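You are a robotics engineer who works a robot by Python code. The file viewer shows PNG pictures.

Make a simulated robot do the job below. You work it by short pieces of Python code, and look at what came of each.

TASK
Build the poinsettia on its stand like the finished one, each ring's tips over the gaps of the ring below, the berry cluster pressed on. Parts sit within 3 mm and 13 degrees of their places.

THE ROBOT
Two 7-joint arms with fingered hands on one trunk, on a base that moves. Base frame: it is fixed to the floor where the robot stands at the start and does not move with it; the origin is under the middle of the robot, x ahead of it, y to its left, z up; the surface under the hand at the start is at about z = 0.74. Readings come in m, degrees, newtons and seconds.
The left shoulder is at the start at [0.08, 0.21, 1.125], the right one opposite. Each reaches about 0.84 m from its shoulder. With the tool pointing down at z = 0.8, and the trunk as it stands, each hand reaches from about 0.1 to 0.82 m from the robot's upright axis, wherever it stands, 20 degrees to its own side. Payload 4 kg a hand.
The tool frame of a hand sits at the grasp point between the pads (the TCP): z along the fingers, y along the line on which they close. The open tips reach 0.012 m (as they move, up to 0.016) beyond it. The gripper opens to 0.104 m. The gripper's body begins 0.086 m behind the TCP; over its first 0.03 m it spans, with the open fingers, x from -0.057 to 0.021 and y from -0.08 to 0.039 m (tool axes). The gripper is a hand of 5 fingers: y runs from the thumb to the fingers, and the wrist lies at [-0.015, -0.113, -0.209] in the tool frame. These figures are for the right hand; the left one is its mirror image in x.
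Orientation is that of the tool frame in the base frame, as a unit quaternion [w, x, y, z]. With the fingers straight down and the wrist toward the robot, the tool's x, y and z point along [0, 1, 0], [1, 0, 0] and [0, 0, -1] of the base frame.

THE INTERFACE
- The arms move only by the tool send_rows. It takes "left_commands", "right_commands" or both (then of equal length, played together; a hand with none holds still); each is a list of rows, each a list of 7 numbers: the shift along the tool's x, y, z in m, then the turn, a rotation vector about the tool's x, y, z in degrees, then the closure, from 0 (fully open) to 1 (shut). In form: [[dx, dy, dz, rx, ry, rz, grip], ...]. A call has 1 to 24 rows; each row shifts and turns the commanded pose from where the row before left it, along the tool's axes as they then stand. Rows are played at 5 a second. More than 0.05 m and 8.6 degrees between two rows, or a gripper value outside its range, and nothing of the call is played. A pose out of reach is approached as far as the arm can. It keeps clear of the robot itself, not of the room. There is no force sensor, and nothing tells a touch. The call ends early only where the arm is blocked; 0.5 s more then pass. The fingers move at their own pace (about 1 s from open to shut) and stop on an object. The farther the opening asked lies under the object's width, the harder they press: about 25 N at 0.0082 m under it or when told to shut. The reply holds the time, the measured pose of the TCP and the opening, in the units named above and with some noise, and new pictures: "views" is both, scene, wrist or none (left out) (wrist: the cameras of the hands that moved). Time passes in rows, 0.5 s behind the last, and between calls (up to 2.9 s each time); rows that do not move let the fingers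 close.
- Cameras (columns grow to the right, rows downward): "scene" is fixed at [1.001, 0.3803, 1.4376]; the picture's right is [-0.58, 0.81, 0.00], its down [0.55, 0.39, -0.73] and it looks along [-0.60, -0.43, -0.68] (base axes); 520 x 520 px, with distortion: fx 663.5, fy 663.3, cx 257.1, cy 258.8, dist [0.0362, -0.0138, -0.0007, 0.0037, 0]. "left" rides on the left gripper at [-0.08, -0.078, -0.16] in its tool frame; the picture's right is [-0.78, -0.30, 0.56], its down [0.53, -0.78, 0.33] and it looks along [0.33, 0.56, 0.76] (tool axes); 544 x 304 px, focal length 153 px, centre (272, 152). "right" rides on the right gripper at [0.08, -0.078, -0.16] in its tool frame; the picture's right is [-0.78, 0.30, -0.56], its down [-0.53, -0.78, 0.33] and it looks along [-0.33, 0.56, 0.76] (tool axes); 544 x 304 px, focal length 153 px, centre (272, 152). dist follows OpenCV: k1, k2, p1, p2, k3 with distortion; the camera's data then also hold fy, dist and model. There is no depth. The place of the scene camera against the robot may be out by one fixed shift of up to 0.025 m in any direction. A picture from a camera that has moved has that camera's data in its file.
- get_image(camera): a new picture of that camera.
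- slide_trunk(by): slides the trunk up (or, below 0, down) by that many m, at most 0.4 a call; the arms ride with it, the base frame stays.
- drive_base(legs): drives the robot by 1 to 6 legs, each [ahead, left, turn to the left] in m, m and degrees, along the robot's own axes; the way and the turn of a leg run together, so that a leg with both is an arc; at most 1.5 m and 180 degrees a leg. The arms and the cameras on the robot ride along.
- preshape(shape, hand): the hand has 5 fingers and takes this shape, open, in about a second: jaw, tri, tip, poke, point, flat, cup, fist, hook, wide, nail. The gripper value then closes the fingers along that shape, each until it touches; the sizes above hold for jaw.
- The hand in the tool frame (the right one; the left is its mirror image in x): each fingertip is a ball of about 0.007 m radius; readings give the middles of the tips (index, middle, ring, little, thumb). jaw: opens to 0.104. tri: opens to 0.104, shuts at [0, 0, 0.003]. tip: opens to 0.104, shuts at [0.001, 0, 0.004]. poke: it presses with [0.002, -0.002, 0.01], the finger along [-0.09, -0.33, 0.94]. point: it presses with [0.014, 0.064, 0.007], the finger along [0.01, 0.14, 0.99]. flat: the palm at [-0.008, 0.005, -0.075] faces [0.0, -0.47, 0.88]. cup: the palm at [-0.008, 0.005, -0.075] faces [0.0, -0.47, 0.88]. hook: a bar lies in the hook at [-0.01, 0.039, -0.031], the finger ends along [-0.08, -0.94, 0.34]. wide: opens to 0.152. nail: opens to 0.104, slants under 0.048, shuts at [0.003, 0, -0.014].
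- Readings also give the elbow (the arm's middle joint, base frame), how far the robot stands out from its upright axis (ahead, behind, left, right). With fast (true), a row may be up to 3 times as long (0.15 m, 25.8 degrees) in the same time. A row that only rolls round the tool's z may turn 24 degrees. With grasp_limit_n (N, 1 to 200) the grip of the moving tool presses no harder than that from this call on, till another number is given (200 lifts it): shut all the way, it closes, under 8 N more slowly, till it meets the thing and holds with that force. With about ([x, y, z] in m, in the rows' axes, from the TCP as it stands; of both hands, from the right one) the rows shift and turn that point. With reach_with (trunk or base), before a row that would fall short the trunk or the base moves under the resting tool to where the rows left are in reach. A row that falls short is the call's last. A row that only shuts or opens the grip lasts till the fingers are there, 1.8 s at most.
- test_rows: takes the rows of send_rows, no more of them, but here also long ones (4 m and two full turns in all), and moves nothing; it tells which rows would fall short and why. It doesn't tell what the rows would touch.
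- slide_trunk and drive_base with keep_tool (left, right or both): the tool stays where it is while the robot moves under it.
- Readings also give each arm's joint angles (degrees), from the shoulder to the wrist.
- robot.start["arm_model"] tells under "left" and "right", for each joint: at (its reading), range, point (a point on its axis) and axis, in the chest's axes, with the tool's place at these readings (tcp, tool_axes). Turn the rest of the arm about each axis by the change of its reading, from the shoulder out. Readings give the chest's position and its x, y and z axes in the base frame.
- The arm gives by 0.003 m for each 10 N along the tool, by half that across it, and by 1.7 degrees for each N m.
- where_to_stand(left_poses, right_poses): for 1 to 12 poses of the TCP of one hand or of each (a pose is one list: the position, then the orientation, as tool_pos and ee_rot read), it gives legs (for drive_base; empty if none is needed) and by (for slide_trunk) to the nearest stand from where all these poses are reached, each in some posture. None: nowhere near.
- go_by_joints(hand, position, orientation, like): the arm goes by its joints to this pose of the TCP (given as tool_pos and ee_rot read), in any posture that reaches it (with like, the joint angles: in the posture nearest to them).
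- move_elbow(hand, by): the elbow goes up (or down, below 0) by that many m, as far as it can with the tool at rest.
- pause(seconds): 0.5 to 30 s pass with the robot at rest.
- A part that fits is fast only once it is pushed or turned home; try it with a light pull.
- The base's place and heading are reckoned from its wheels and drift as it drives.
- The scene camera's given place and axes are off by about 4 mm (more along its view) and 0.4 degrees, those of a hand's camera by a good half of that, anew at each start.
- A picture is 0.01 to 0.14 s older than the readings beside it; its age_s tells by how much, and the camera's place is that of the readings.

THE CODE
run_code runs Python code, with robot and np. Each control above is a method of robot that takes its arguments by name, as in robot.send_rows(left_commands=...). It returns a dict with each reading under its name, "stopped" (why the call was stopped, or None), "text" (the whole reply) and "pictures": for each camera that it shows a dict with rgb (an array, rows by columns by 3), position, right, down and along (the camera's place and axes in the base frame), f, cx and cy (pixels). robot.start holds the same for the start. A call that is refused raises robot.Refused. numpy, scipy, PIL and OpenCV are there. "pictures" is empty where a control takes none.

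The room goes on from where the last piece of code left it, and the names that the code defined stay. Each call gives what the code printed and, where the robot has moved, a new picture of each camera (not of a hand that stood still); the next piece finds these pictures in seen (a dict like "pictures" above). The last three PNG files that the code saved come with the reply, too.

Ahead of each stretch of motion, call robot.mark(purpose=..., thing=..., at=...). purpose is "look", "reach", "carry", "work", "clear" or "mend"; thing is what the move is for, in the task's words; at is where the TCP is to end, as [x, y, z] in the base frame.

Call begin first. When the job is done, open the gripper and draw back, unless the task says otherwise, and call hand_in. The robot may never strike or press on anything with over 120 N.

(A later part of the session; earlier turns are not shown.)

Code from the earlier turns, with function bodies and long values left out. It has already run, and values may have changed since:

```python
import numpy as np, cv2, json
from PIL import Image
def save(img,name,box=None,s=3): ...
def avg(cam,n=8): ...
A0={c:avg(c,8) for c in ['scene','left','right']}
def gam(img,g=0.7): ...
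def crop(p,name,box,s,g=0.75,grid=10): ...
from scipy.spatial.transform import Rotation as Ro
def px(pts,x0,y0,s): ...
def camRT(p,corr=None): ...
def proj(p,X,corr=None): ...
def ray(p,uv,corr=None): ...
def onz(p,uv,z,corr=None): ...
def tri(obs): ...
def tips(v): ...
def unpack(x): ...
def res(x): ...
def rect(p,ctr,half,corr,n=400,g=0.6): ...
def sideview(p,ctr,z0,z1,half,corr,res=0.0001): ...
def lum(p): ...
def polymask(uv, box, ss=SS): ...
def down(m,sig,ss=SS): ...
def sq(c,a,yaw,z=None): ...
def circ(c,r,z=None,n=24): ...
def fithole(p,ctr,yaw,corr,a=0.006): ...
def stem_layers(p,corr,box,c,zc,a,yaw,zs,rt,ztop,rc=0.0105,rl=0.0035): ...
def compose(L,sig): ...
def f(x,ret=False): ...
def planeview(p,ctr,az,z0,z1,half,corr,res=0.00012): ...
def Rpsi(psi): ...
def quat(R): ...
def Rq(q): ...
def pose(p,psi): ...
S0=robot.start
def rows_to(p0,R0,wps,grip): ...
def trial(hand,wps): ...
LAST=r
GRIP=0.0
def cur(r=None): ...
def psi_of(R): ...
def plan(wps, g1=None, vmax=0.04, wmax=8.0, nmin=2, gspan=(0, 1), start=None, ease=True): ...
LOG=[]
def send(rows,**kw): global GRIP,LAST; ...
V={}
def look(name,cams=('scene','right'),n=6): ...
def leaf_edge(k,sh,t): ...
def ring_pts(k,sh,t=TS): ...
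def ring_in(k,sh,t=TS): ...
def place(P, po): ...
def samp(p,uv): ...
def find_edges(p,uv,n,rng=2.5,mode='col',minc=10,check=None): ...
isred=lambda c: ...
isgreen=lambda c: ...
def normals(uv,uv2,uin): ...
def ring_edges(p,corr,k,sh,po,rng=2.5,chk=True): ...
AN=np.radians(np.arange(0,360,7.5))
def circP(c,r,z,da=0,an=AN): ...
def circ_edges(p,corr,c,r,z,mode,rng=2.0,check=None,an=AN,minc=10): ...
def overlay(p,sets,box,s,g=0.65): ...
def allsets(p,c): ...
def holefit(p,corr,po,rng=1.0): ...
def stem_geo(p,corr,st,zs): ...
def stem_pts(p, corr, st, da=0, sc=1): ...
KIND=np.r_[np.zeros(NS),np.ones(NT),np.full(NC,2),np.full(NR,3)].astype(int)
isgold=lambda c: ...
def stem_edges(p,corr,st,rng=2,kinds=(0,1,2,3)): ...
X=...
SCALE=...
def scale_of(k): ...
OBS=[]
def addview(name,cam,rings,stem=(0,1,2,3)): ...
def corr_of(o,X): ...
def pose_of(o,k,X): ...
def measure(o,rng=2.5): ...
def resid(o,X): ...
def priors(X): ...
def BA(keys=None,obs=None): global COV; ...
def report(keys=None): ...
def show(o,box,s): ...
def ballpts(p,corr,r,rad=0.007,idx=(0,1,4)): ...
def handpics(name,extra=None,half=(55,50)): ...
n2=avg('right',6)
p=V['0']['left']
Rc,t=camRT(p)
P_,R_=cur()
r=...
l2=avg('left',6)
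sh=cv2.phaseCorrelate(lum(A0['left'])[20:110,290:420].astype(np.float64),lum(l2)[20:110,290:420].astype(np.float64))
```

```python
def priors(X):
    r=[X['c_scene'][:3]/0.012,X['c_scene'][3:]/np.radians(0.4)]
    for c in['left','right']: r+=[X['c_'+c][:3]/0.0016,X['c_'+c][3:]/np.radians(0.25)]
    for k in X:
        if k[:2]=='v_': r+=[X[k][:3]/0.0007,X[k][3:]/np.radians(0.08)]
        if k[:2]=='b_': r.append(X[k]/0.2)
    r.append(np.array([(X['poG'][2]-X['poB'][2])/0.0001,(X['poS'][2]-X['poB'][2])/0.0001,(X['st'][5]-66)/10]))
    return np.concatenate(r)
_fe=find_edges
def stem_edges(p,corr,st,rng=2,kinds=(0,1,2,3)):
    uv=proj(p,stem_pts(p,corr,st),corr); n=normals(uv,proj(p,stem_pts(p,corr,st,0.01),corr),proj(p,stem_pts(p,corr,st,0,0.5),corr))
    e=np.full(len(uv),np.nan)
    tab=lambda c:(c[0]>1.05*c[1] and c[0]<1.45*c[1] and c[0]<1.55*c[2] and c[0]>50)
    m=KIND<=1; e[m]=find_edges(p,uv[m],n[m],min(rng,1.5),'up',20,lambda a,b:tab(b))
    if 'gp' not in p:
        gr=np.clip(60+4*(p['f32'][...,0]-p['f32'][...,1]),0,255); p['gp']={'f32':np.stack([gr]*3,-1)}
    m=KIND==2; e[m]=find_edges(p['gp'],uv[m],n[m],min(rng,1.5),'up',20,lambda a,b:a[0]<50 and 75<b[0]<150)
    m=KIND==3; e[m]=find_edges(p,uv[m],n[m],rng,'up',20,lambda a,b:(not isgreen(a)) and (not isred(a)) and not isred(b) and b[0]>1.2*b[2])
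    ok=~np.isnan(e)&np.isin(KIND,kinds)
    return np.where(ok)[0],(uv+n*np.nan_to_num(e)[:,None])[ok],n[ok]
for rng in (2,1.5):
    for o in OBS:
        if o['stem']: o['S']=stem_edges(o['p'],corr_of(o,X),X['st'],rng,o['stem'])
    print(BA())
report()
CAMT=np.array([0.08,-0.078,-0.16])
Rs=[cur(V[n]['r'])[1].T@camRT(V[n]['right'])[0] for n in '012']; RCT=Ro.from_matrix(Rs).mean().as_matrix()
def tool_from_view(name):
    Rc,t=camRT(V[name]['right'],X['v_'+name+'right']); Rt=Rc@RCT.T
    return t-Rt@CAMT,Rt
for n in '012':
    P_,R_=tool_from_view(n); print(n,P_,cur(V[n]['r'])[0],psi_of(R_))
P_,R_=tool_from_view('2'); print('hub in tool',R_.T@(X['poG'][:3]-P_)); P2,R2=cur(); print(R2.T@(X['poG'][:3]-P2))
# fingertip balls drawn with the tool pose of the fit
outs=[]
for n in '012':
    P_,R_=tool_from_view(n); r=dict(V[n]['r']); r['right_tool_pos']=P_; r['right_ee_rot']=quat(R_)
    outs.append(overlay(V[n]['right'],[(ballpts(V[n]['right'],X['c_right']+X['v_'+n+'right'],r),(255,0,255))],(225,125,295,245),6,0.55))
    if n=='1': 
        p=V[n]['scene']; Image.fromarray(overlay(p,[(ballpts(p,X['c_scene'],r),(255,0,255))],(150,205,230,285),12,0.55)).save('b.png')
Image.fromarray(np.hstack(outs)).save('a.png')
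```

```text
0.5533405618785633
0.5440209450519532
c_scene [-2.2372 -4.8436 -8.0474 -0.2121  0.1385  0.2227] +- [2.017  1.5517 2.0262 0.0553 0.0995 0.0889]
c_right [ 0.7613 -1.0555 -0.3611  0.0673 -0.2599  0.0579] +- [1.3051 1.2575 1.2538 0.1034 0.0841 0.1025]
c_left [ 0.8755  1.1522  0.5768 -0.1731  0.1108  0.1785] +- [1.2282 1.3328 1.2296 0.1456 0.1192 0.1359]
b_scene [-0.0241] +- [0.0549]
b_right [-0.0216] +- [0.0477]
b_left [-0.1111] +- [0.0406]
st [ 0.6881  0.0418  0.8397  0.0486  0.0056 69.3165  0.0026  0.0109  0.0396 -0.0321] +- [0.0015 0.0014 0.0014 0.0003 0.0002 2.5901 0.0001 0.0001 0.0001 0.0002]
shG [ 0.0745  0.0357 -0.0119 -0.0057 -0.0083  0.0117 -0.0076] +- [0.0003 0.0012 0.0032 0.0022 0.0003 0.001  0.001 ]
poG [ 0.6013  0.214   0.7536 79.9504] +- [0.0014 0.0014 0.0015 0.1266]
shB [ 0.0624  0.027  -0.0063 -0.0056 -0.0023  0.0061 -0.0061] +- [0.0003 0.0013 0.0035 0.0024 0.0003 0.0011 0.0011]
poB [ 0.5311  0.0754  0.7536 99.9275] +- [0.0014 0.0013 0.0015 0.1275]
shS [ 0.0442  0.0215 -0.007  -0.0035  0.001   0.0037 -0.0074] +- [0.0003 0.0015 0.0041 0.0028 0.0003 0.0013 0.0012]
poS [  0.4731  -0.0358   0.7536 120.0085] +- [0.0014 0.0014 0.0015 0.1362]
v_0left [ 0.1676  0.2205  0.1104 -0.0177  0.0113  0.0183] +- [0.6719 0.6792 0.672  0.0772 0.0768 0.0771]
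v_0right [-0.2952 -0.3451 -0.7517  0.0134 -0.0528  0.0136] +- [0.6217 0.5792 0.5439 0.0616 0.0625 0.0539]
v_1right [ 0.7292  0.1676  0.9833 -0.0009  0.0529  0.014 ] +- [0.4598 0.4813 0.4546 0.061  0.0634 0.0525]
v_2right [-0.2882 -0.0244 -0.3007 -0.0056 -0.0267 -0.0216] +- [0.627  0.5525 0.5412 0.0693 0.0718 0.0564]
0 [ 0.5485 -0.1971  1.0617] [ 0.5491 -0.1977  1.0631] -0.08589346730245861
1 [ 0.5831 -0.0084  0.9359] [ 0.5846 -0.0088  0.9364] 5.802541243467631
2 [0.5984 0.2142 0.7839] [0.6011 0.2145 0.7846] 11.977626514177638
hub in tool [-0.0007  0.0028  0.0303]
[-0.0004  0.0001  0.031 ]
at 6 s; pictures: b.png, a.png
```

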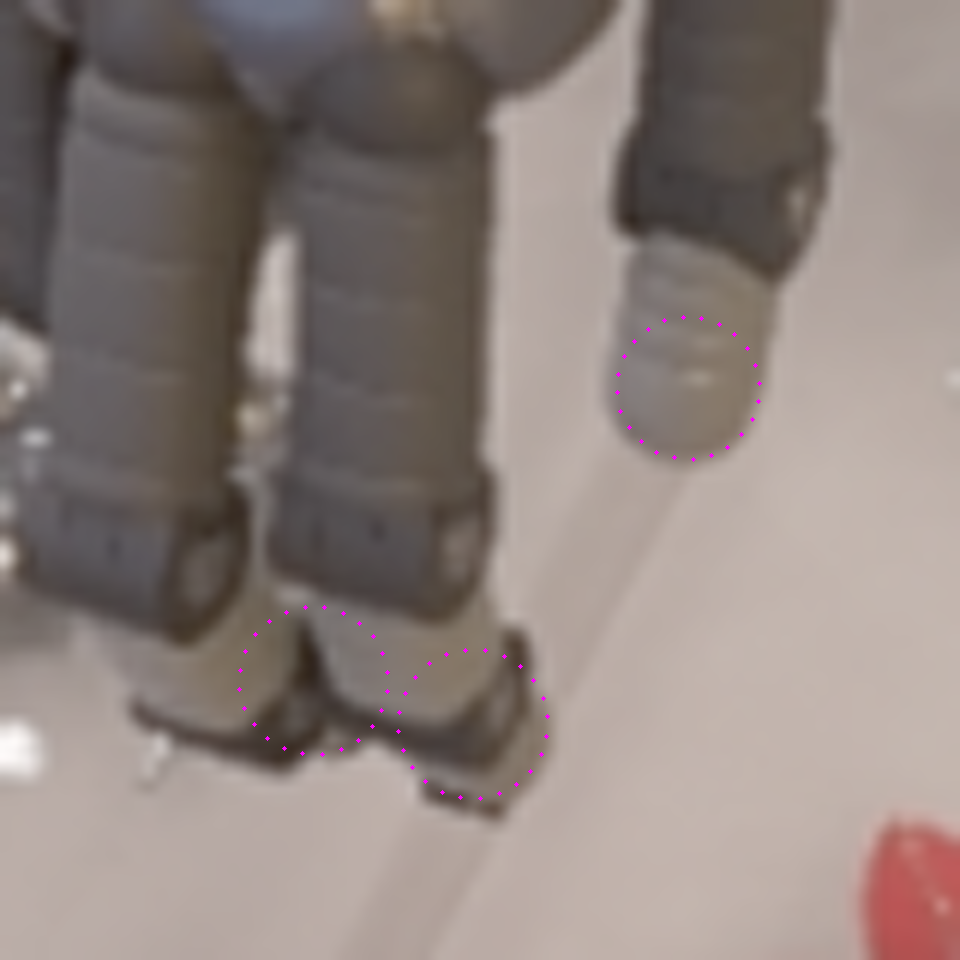

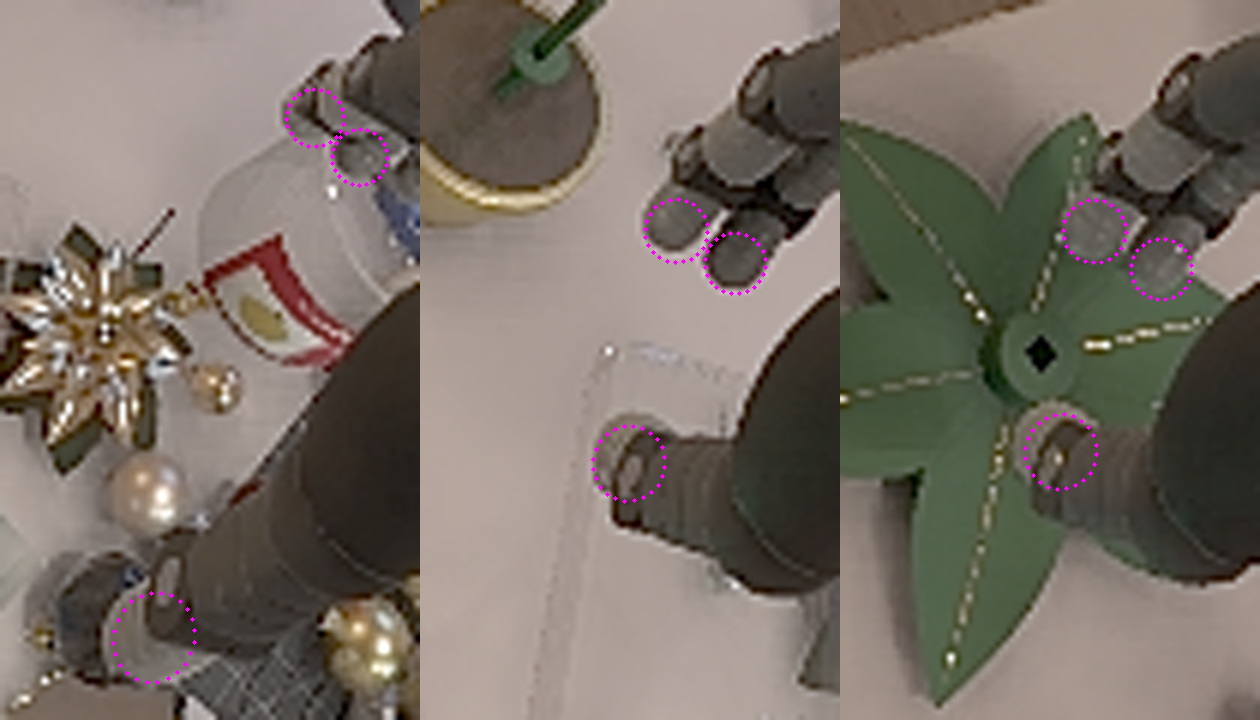

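```python
robot.mark(purpose="reach",thing="green leaf ring",at=[0.6013,0.214,0.7566])
rows=[[-0.0003,0,0.012,0,0,0,0.71],[-0.0002,0,0.010,0,0,0,0.73],[0,0,0.0045,0,0,0,0.75],[0,0,0.001,0,0,0,0.76],[0,0,0,0,0,0,1.0]]
send(rows,grasp_limit_n=10)
v=look('3')
handpics('3',np.vstack([place(ring_pts('G',X['shG']),np.r_[X['poG'],0,0]),circP(X['poG'],0.0105,X['poG'][2],0,AN[::2])]))
p=v['right'];Rc,t=camRT(p);print(t-Rc@RCT.T@CAMT)
```

```text
n 5 t 7.4 stopped None pos [0.6011 0.2132 0.7586] psi 12.02 tilt [ 0.11 -0.23] open 0.0154 
 tips [[0.008, 0.014, 0.0037], [-0.0094, 0.0154, 0.0042], [-0.0254, -0.0073, -0.0546], [-0.0351, -0.0083, -0.0617], [0.0004, -0.0176, 0.0026]] 
 q [-34.8, 68.1, -52.3, 20.2, 20.0, -53.7, 50.1] chest [0.0034, 0.0004, 1.1246] base [-0.0005, 0.0006, 0.0]
[0.6001 0.2145 0.7583]
at 7 s; pictures: scene, right, a.png, b.png
```

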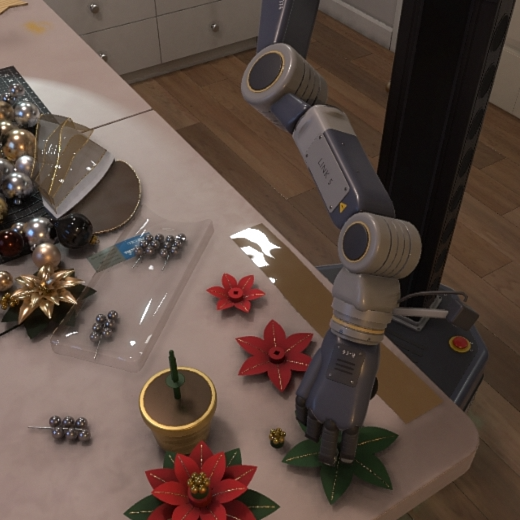

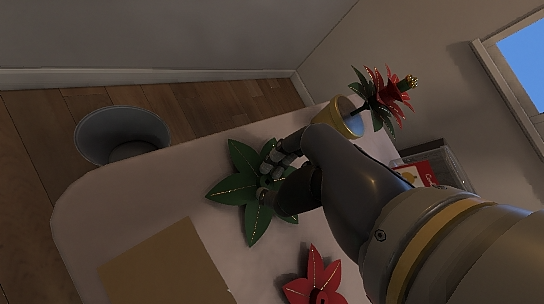

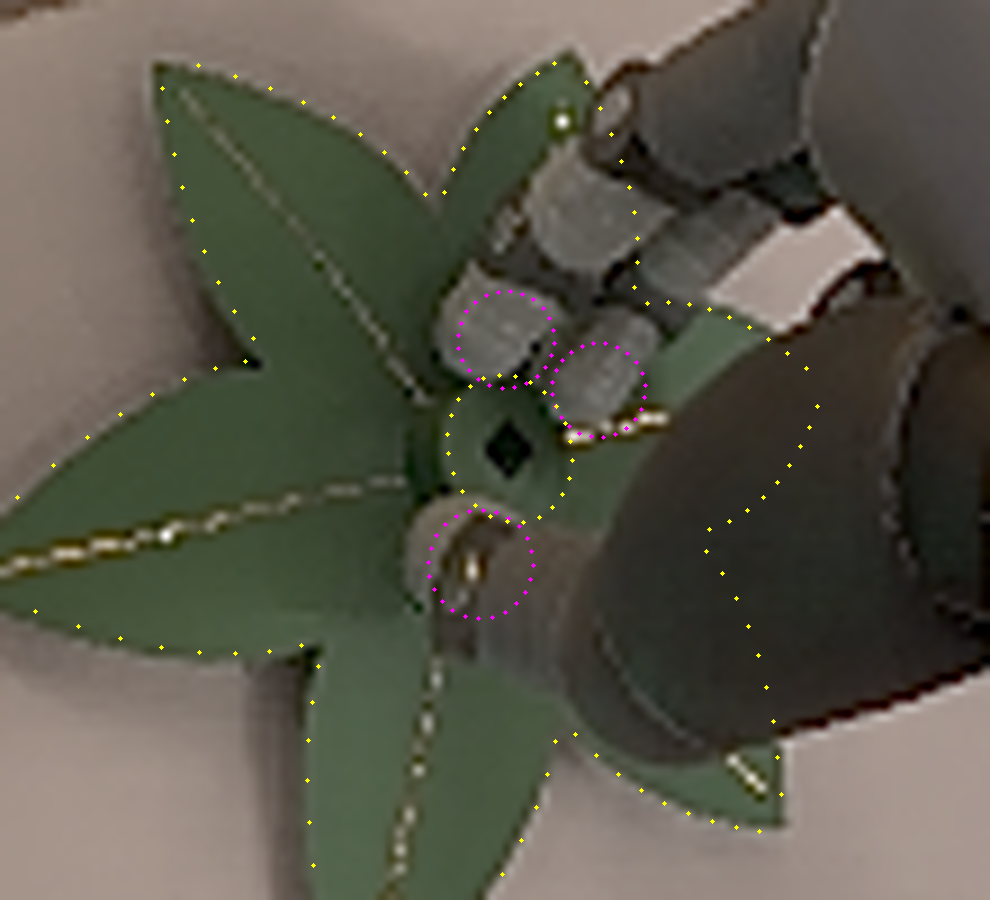

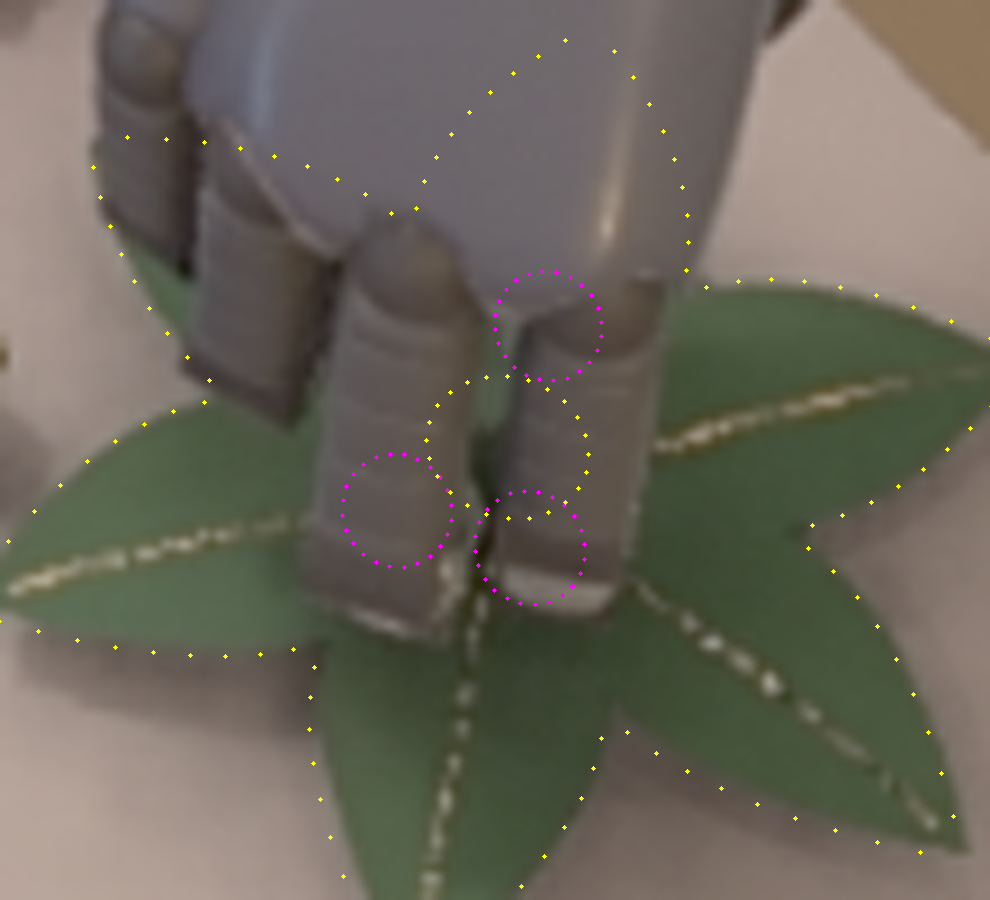

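```python
SCALE['hg']=np.r_[[1e-3]*3,1,1,1]
def pose_of(o,k,X):
    v=X[o['rings'][k]]; return v if len(v)==6 else np.r_[v,0,0]
def Rof(po): return Ro.from_rotvec(np.radians([po[4],po[5],0])).as_matrix()@Ro.from_euler('z',po[3],degrees=True).as_matrix()
def fitheld(name,k,po0,others={},stem=(0,1,2,3),rngs=(3.5,2.5,2,1.5),sceneothers={}):
    key='hg'+name; X[key]=np.array(po0,float)
    os_=[dict(view=name,cam='right',rings={k:key,**others},stem=stem,p=V[name]['right']),dict(view=name,cam='scene',rings={k:key,**sceneothers},stem=(),p=V[name]['scene'])]
    X.setdefault('v_'+name+'right',np.zeros(6))
    for rng in rngs:
        for o in os_: measure(o,rng)
        BA([key,'v_'+name+'right'],os_)
    V[name]['obs']=os_
    report([key,'v_'+name+'right'])
    for o in os_: print(o['cam'],len(resid(o,X)),'med',np.median(abs(resid(o,X))).round(2),'hole',o['H'].get(k),proj(o['p'],X[key][:3],corr_of(o,X))[0])
    P_,R_=tool_from_view(name); h=R_.T@(X[key][:3]-P_); ax=R_.T@Rof(X[key])[:,2]
    print('tool',P_,'psi %.2f'%psi_of(R_),'hub in tool',h,'axis in tool(deg)',np.degrees(ax[:2]),'yaw-psi %.2f'%(X[key][3]-psi_of(R_)))
    V[name]['hub']=h; V[name]['Rrel']=R_.T@Rof(X[key])
    return os_
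def showheld(name,half=75,s=7):
    for o,fn in zip(V[name]['obs'],['a.png','b.png']):
        u=proj(o['p'],X['hg'+name][:3],corr_of(o,X))[0].astype(int)
        Image.fromarray(show(o,(max(u[0]-half,0),max(u[1]-half,0),u[0]+half,u[1]+half),s)).save(fn)
fitheld('3','G',np.r_[X['poG'],0,0],{'B':'poB'},stem=(3,)); showheld('3')
```

```text
hg3 [ 0.6008  0.2145  0.7542 80.7749 -0.7923 -2.3737] +- [0.0001 0.0001 0.0002 0.0613 0.133  0.1358]
v_3right [ 0.1147 -0.3953  0.002  -0.0198  0.0159  0.0008] +- [0.2807 0.2678 0.224  0.0626 0.0631 0.0605]
right 123 med 0.24 hole [267.2024 181.1637] [267.0003 181.4801]
scene 71 med 0.41 hole [339.1182 446.2917] [341.4965 443.7938]
tool [0.6003 0.2146 0.7585] psi 11.96 hub in tool [-0.0003  0.0004  0.0043] axis in tool(deg) [ 1.3462 -1.9425] yaw-psi 68.81
at 7 s; pictures: a.png, b.png
```

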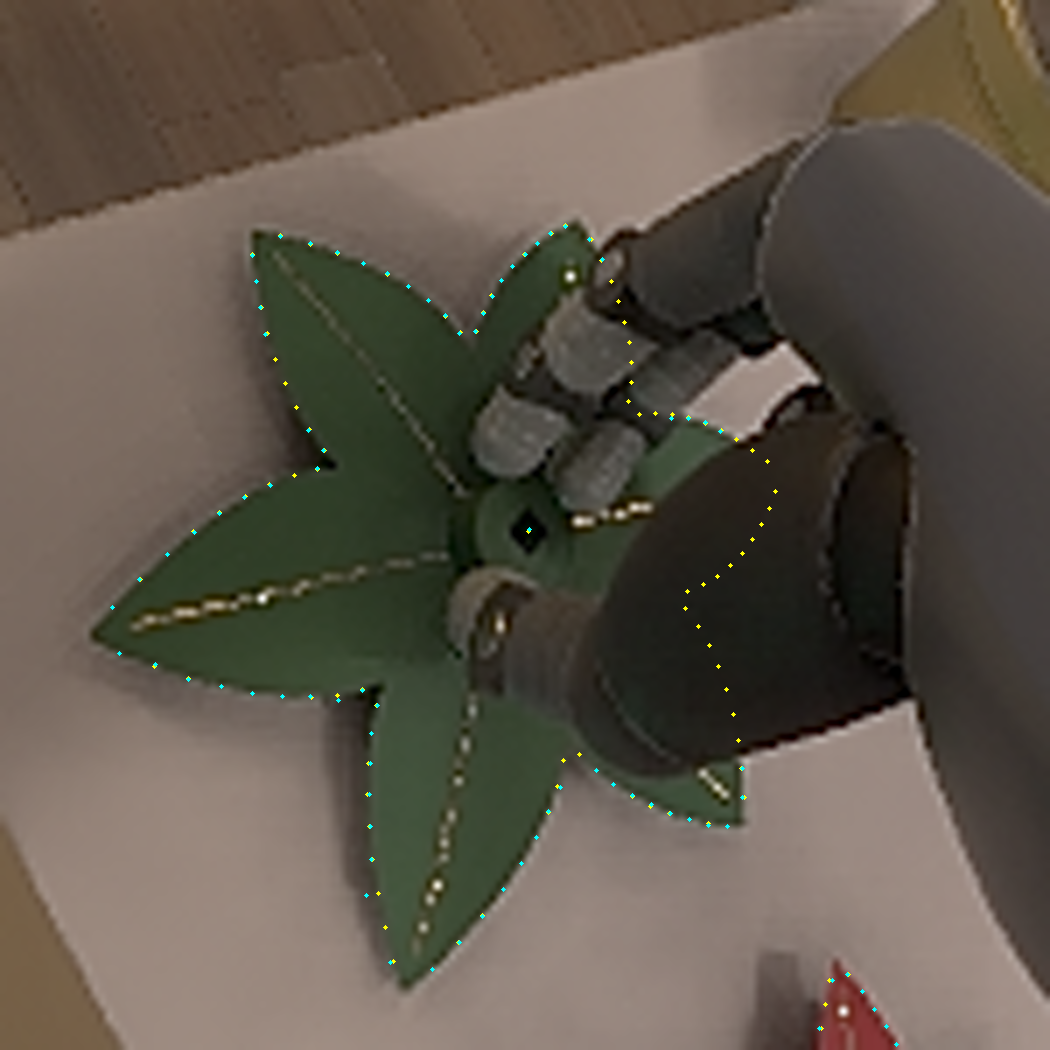

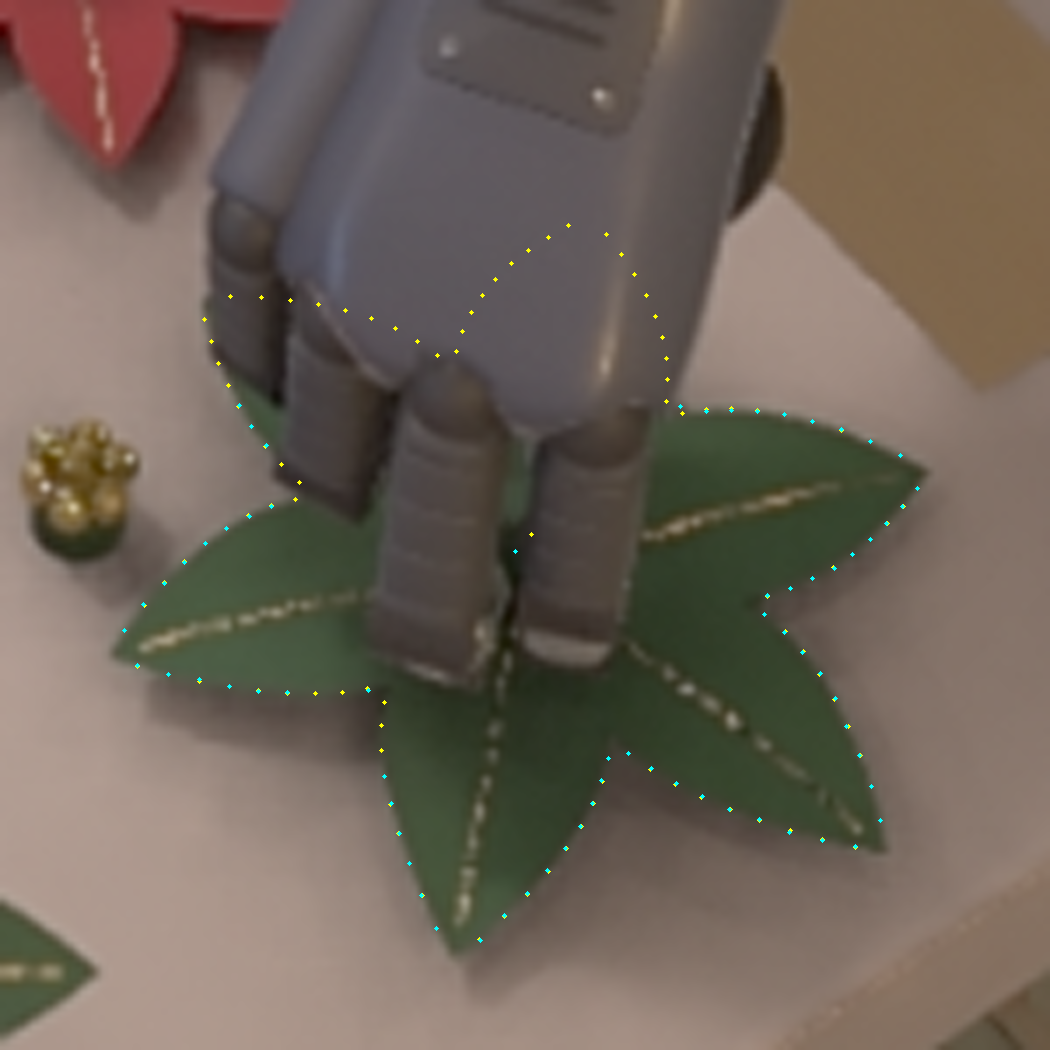

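```python
robot.mark(purpose="carry",thing="green leaf ring",at=[0.688,0.042,0.858])
rows=[[0,0,-0.006,0,0,0,1.0],[0,0,-0.012,0,0,0,1.0],[0,0,-0.007,0,0,0,1.0]]
send(rows)
v=look('4')
def guess(name,prev):
    Rc,t=camRT(V[name]['right']); Rt=Rc@RCT.T; P_=t-Rt@CAMT
    R=Rt@V[prev]['Rrel']; z=R[:,2]; tx,ty=np.degrees([-z[1],z[0]]); 
    Rz=Ro.from_rotvec(np.radians([tx,ty,0])).as_matrix().T@R
    return np.r_[P_+Rt@V[prev]['hub'],np.degrees(np.arctan2(Rz[1,0],Rz[0,0])),tx,ty]
_holefit=holefit
def measure(o,rng=2.5):
    c=corr_of(o,X); o['E']={}; o['H']={}
    for k in o['rings']:
        po=pose_of(o,k,X); o['E'][k]=ring_edges(o['p'],c,k,X['sh'+k],po,rng)
        if rng<2.2 and not(o['cam']=='scene' and o['rings'][k][:2]=='hg'):
            h=holefit(o['p'],c,po)
            o['H'][k]=h if h is not None and np.linalg.norm(h-proj(o['p'],po[:3],c)[0])<1.5 else None
    if o['stem']: o['S']=stem_edges(o['p'],c,X['st'],rng,o['stem'])
fitheld('4','G',guess('4','3'),{'B':'poB'},stem=(3,)); showheld('4')
```

```text
n 3 t 8.5 stopped None pos [0.6006 0.213  0.779 ] psi 11.93 tilt [-0.07 -0.09] open 0.0041 
 tips [[0.0097, 0.0078, 0.0043], [-0.0087, 0.0069, 0.0032], [-0.0254, -0.0065, -0.0554], [-0.0363, -0.0092, -0.063], [0.0002, -0.009, 0.0023]] 
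 q [-33.1, 68.7, -52.0, 24.6, 19.9, -57.8, 49.6] chest [0.0035, 0.0018, 1.1246] base [-0.0005, 0.0006, 0.0]
hg4 [   0.0265    0.3802    0.6576 -161.3511  171.363   -11.1091] +- [  0.1   0.1   0.1 100.  100.  100. ]
v_4right [-0.1907 -0.1587 -0.079   0.0325 -0.0535 -0.0495] +- [0.3193 0.4051 0.4149 0.0684 0.0655 0.0664]
right 58 med 0.28 hole None [ 947.0962 -357.3488]
numpy/_core/fromnumeric.py:3860: RuntimeWarning: Mean of empty slice.
  return _methods._mean(a, axis=axis, dtype=dtype,
numpy/_core/_methods.py:144: RuntimeWarning: invalid value encountered in scalar divide
  ret = ret.dtype.type(ret / rcount)
scene 0 med nan hole None [596.7446 278.9567]
tool [0.6011 0.2136 0.7796] psi 11.82 hub in tool [ 0.2808 -0.5284  0.1214] axis in tool(deg) [-7.9012 -2.2469] yaw-psi -173.17
Traceback (most recent call last):
  File "code24", line 20, in <module>
    fitheld('4','G',guess('4','3'),{'B':'poB'},stem=(3,)); showheld('4')
                                                           ~~~~~~~~^^^^^
  File "code23", line 23, in showheld
    Image.fromarray(show(o,(max(u[0]-half,0),max(u[1]-half,0),u[0]+half,u[1]+half),s)).save(fn)
                    ~~~~^^^^^^^^^^^^^^^^^^^^^^^^^^^^^^^^^^^^^^^^^^^^^^^^^^^^^^^^^^^^^
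  File "code16", line 114, in show
    return overlay(o['p'],S,box,s)
  File "code15", line 65, in overlay
    img=gam(p['f32'],g)[box[1]:box[3],box[0]:box[2]]; big=cv2.resize(img,None,fx=s,fy=s,interpolation=cv2.INTER_CUBIC)
                                                          ~~~~~~~~~~^^^^^^^^^^^^^^^^^^^^^^^^^^^^^^^^^^^^^^^^^^^^^^^^^^
cv2.error: OpenCV(4.12.0) /io/opencv/modules/imgproc/src/resize.cpp:4208: error: (-215:Assertion failed) !ssize.empty() in function 'resize'
at 9 s; pictures: scene, right
```

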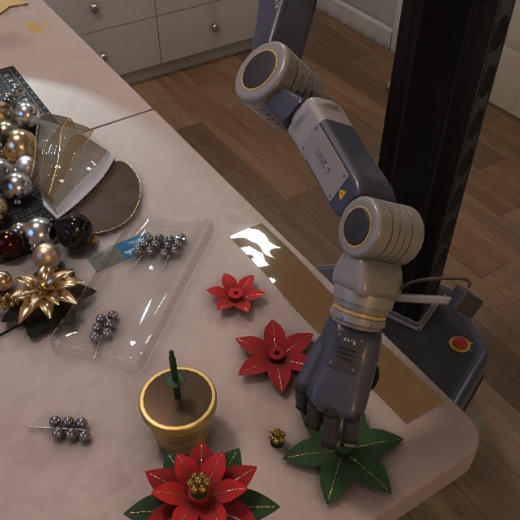

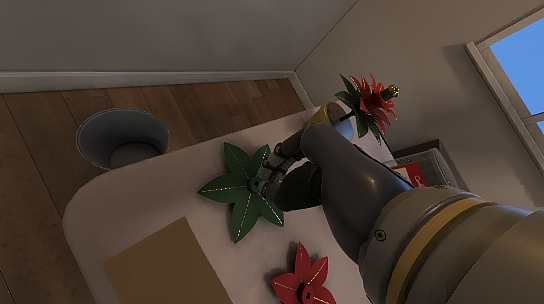

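```python
del X['hg4']
X['poG2']=X['poG'].copy(); X['v_4right'][:]=0
os_=[dict(view='4',cam='right',rings={'G':'poG2','B':'poB'},stem=(3,),p=V['4']['right']),dict(view='4',cam='scene',rings={'G':'poG2'},stem=(),p=V['4']['scene'])]
def measure(o,rng=2.5):
    c=corr_of(o,X); o['E']={}; o['H']={}
    for k in o['rings']:
        po=pose_of(o,k,X); o['E'][k]=ring_edges(o['p'],c,k,X['sh'+k],po,rng)
        if rng<2.2 and k not in o.get('nohole',''):
            h=holefit(o['p'],c,po)
            o['H'][k]=h if h is not None and np.linalg.norm(h-proj(o['p'],po[:3],c)[0])<1.2 else None
    if o['stem']: o['S']=stem_edges(o['p'],c,X['st'],rng,o['stem'])
for rng in (5,5,4,3,2.5,2,1.5):
    for o in os_: measure(o,rng)
    BA(['poG2','v_4right'],os_)
report(['poG2','v_4right'])
for o,fn in zip(os_,['a.png','b.png']):
    u=proj(o['p'],X['poG2'][:3],corr_of(o,X))[0].astype(int); print(len(resid(o,X)),np.median(abs(resid(o,X))))
    Image.fromarray(show(o,(u[0]-75,u[1]-70,u[0]+75,u[1]+70),6)).save(fn)
def notch(k,rb=0.007):
    t=np.linspace(-0.1,1,400); r,w,z=leaf_edge(k,X['sh'+k],t); ax=np.array([np.cos(np.radians(30)),np.sin(np.radians(30))])
    for d in np.arange(0.07,0.015,-0.0001):
        dd=np.hypot(r-d*ax[0],w-d*ax[1])
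        if dd.min()<rb: j=dd.argmin(); return d,z[j],np.degrees(np.arctan2(d-(r[j]*ax[0]+w[j]*ax[1]),abs(-r[j]*ax[1]+w[j]*ax[0])))
for k in 'GBS': print(k,notch(k),notch(k,0.008))
```

```text
poG2 [ 0.5889  0.2355  0.7498 46.6956] +- [0.0003 0.0003 0.0005 0.2418]
v_4right [-0.2236 -0.2359 -0.1981  0.0344 -0.0605 -0.0615] +- [0.3157 0.3722 0.3456 0.0681 0.0644 0.0651]
69 0.3365000584097567
13 2.6972140348563114
G (np.float64(0.049299999999999414), np.float64(-0.0037976220973514755), np.float64(39.77429472819934)) (np.float64(0.05079999999999946), np.float64(-0.0038033638206324974), np.float64(41.926295279628526))
B (np.float64(0.04299999999999923), np.float64(-0.0013310582410127401), np.float64(41.239591879561445)) (np.float64(0.044499999999999276), np.float64(-0.0012359014161055274), np.float64(42.5842641431953))
S (np.float64(0.034299999999998984), np.float64(-8.817404689042373e-05), np.float64(45.70736738577685)) (np.float64(0.035699999999999024), np.float64(0.00010993447878427862), np.float64(47.467131512666434))
at 9 s; pictures: a.png, b.png
```

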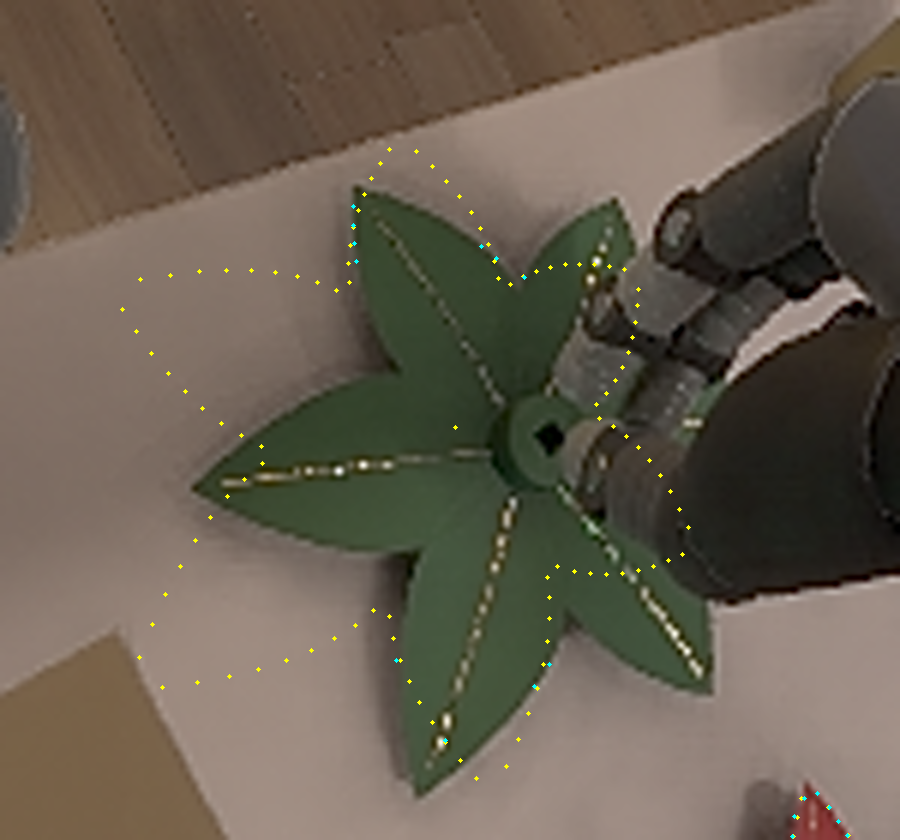

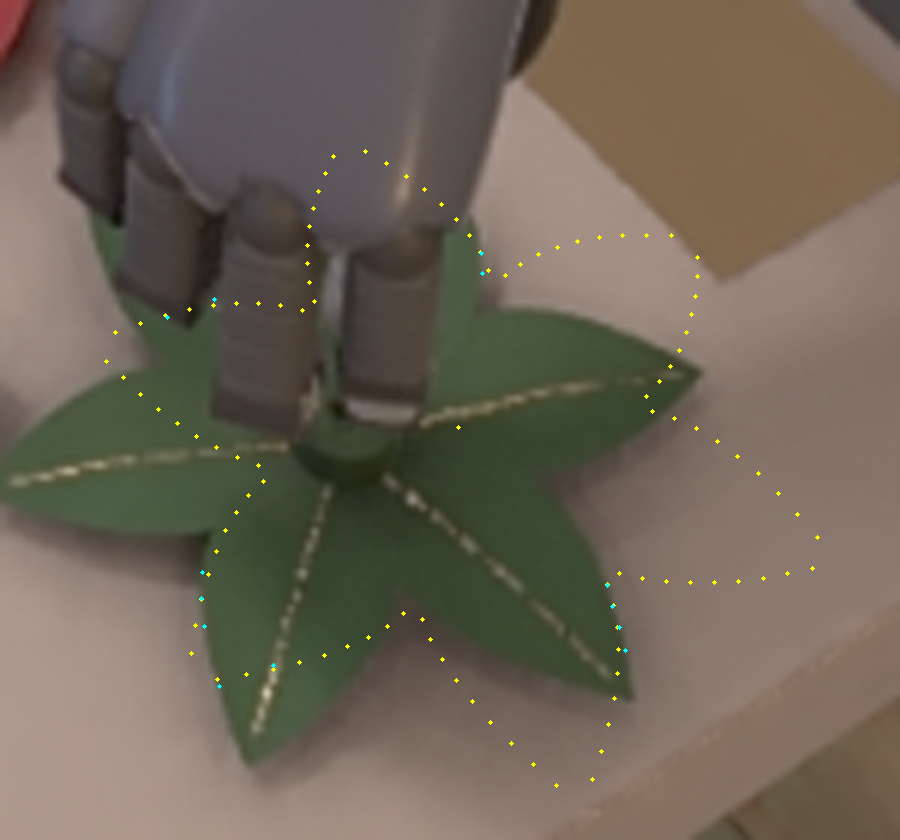

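```python
o=os_[0]; u=proj(o['p'],X['poG2'][:3],corr_of(o,X))[0].astype(int)
h=onz(o['p'],px((549,436),u[0]-75,u[1]-70,6),X['poG'][2],corr_of(o,X))[0]; print(h)
X['poG2']=np.r_[h,78.]
for rng in (3.5,3,2.5,2,1.5):
    for o in os_: measure(o,rng)
    BA(['poG2','v_4right'],os_)
report(['poG2','v_4right'])
for o,fn in zip(os_,['a.png','b.png']):
    u=proj(o['p'],X['poG2'][:3],corr_of(o,X))[0].astype(int); print(len(resid(o,X)),np.median(abs(resid(o,X))))
    Image.fromarray(show(o,(u[0]-75,u[1]-70,u[0]+75,u[1]+70),6)).save(fn)
OBS+=os_
print(tool_from_view('4'))
def trial(wps):
    p0,R0=cur()
    r=robot.test_rows(right_commands=rows_to(p0,R0,[(np.array(p),Rpsi(a)) for p,a in wps],0.5))
    return r['text'].split('right fingertips')[0]
g=X['poG2']
print(trial([([g[0],g[1],.775],g[3]-30),([g[0],g[1],.748],g[3]-30),([g[0],g[1],.88],g[3]-30),([.688,.042,.92],38),([.688,.042,.848],38)]))
print(trial([([.531,.075,.85],10),([.531,.075,.748],10),([.688,.042,.92],68),([.688,.042,.86],68)]))
print(trial([([.531,.075,.85],-50),([.531,.075,.748],-50),([.688,.042,.92],8),([.688,.042,.86],8)]))
print(trial([([.473,-.036,.85],30),([.473,-.036,.748],30),([.688,.042,.92],-22),([.688,.042,.875],-22)]))
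print(trial([([.473,-.036,.85],90),([.473,-.036,.748],90),([.688,.042,.92],38),([.688,.042,.875],38)]))
```

```text
[0.6003 0.2177 0.7536]
poG2 [ 0.6     0.2168  0.7537 75.797 ] +- [0.0001 0.0001 0.0002 0.0467]
v_4right [-0.2404  0.1259 -0.0868  0.0706 -0.0676 -0.1036] +- [0.295  0.2732 0.2318 0.0622 0.0618 0.0554]
137 0.2928489815072042
76 0.3909555163026621
(array([0.601 , 0.2136, 0.7795]), array([[-0.2059,  0.9786,  0.0009],
       [ 0.9786,  0.2059, -0.0008],
       [-0.001 ,  0.0008, -1.    ]]))
every row is in reach

every row is in reach

every row is in reach

every row is in reach

every row is in reach
at 9 s; pictures: scene, a.png, b.png
```

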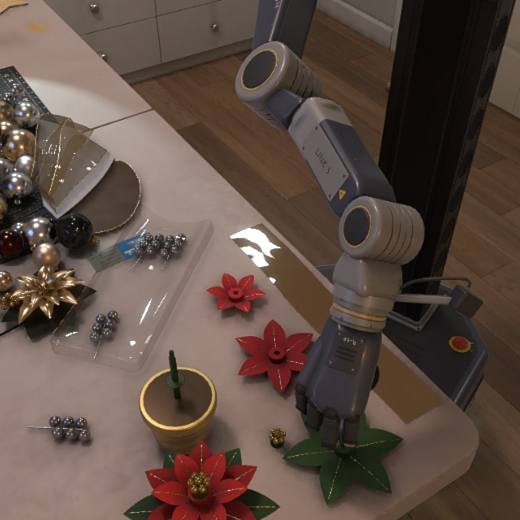

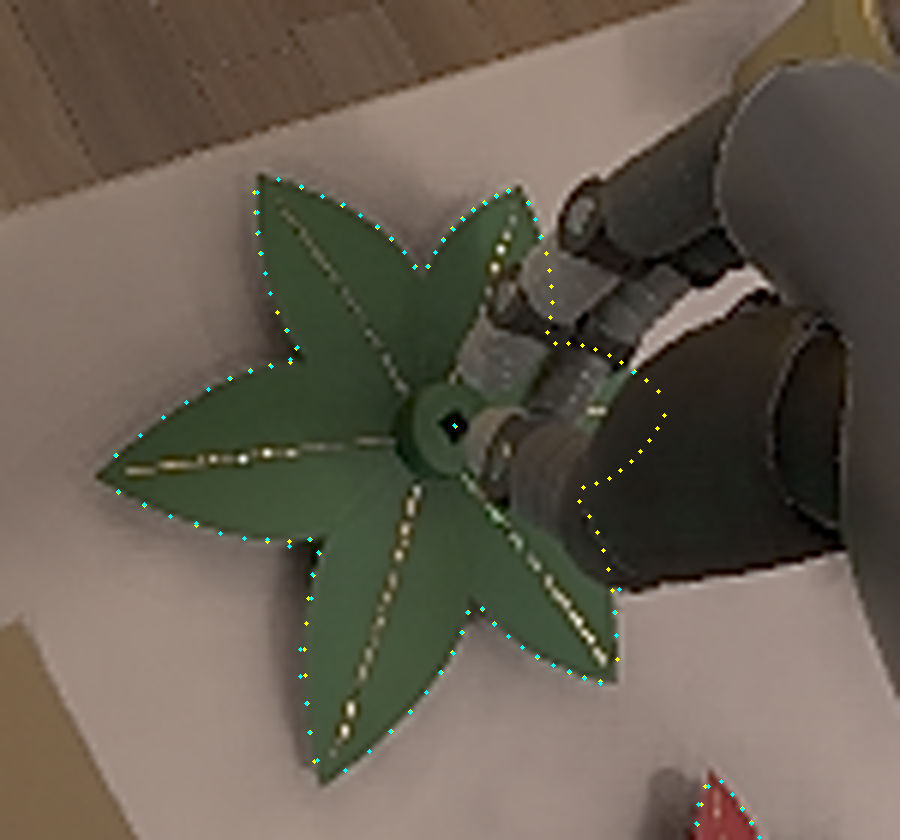

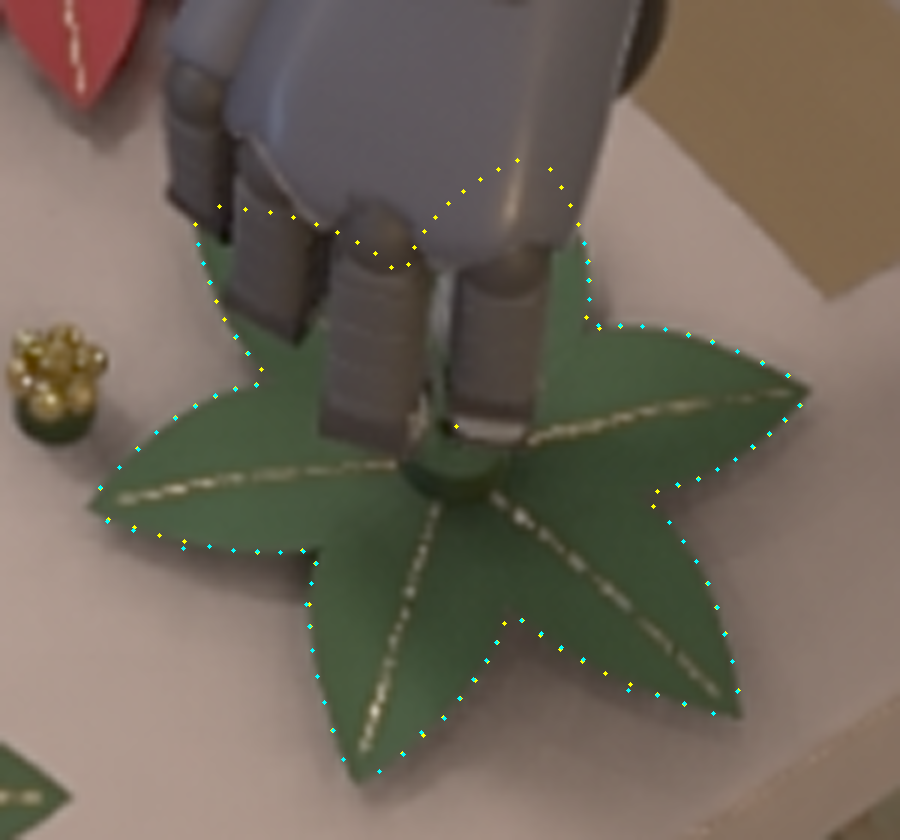

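```python
g=X['poG2']
robot.mark(purpose="mend",thing="green leaf ring",at=[float(g[0]),float(g[1]),0.751])
r=robot.preshape(shape="tip",hand="right"); LAST=r; GRIP=0.0; print(r['right_fingertips'],r['right_opening'],r['right_tool_pos'])
rows=plan([([g[0],g[1],0.770],Rpsi(g[3]-30))],g1=0.0)
send(rows)
v=look('5')
def fittable(name,rings,srings={},stem=(3,),free=()):
    os_=[dict(view=name,cam='right',rings=rings,stem=stem,p=V[name]['right'])]
    if srings: os_.append(dict(view=name,cam='scene',rings=srings,stem=(),p=V[name]['scene'],nohole='GBS'))
    X['v_'+name+'right']=np.zeros(6)
    for rng in (3,2.5,2,1.5):
        for o in os_: measure(o,rng)
        BA(['v_'+name+'right']+list(free),os_)
    report(['v_'+name+'right']+list(free)); print([(len(resid(o,X)),np.median(abs(resid(o,X))).round(2)) for o in os_])
    V[name]['obs']=os_
    P_,R_=tool_from_view(name); print('tool',P_,'psi %.2f'%psi_of(R_))
    for k in rings: print(k,'in tool',R_.T@(X[rings[k]][:3]-P_),'yaw-psi %.2f'%(X[rings[k]][3]-psi_of(R_)))
    return os_
OBS+=fittable('5',{'G':'poG2','B':'poB','S':'poS'})
def handpics(name,extra=None,half=(55,50),s=9,idx=(0,4)):
    v=V[name]; P_,R_=tool_from_view(name); r=dict(v['r']); r['right_tool_pos']=P_; r['right_ee_rot']=quat(R_)
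    for cam,fn in [('right','a.png'),('scene','b.png')]:
        p=v[cam]; c=X['c_'+cam]+(X['v_'+name+cam] if cam=='right' else 0); u=proj(p,P_+R_@np.array([0,0,0.008]),c)[0].astype(int)
        S=[(ballpts(p,c,r,idx=idx),(255,0,255))]
        if extra is not None: S.append((proj(p,extra,c),(255,255,0)))
        Image.fromarray(overlay(p,S,(max(u[0]-half[0],0),max(u[1]-half[1],0),u[0]+half[0],u[1]+half[1]),s,0.55)).save(fn)
handpics('5',place(ring_pts('G',X['shG']),np.r_[g,0,0]),(75,75),7)
```

```text
[[0.0019, 0.053, 0.0032], [-0.0093, -0.0035, -0.0454], [-0.0245, -0.0076, -0.055], [-0.0361, -0.0094, -0.0616], [0.0002, -0.0564, 0.0015]] 0.0941 [0.601, 0.2132, 0.7793]
n 6 t 11.3 stopped None pos [0.602  0.2186 0.7695] psi 46.06 tilt [-0.09 -0.21] open 0.0954 
 tips [[0.0007, 0.0552, 0.0033], [-0.0085, -0.0035, -0.0472], [-0.0245, -0.0076, -0.055], [-0.0361, -0.0094, -0.0616], [0.0006, -0.0585, 0.0016]] 
 q [-27.7, 67.2, -47.1, 23.6, 43.7, -46.7, -1.7] chest [0.0036, 0.0017, 1.1249] base [-0.0005, 0.0006, 0.0]
v_5right [ 0.4879 -1.4545  0.3314  0.0731  0.0362 -0.0185] +- [0.2654 0.2511 0.1988 0.067  0.0706 0.0515]
[(81, np.float64(0.25))]
tool [0.6012 0.2183 0.7692] psi 45.98
G in tool [-0.0002 -0.002   0.0155] yaw-psi 29.82
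B in tool [-0.0489 -0.1515  0.0151] yaw-psi 53.95
S in tool [-0.0845 -0.2718  0.0148] yaw-psi 74.03
at 12 s; pictures: scene, right, a.png, b.png
```

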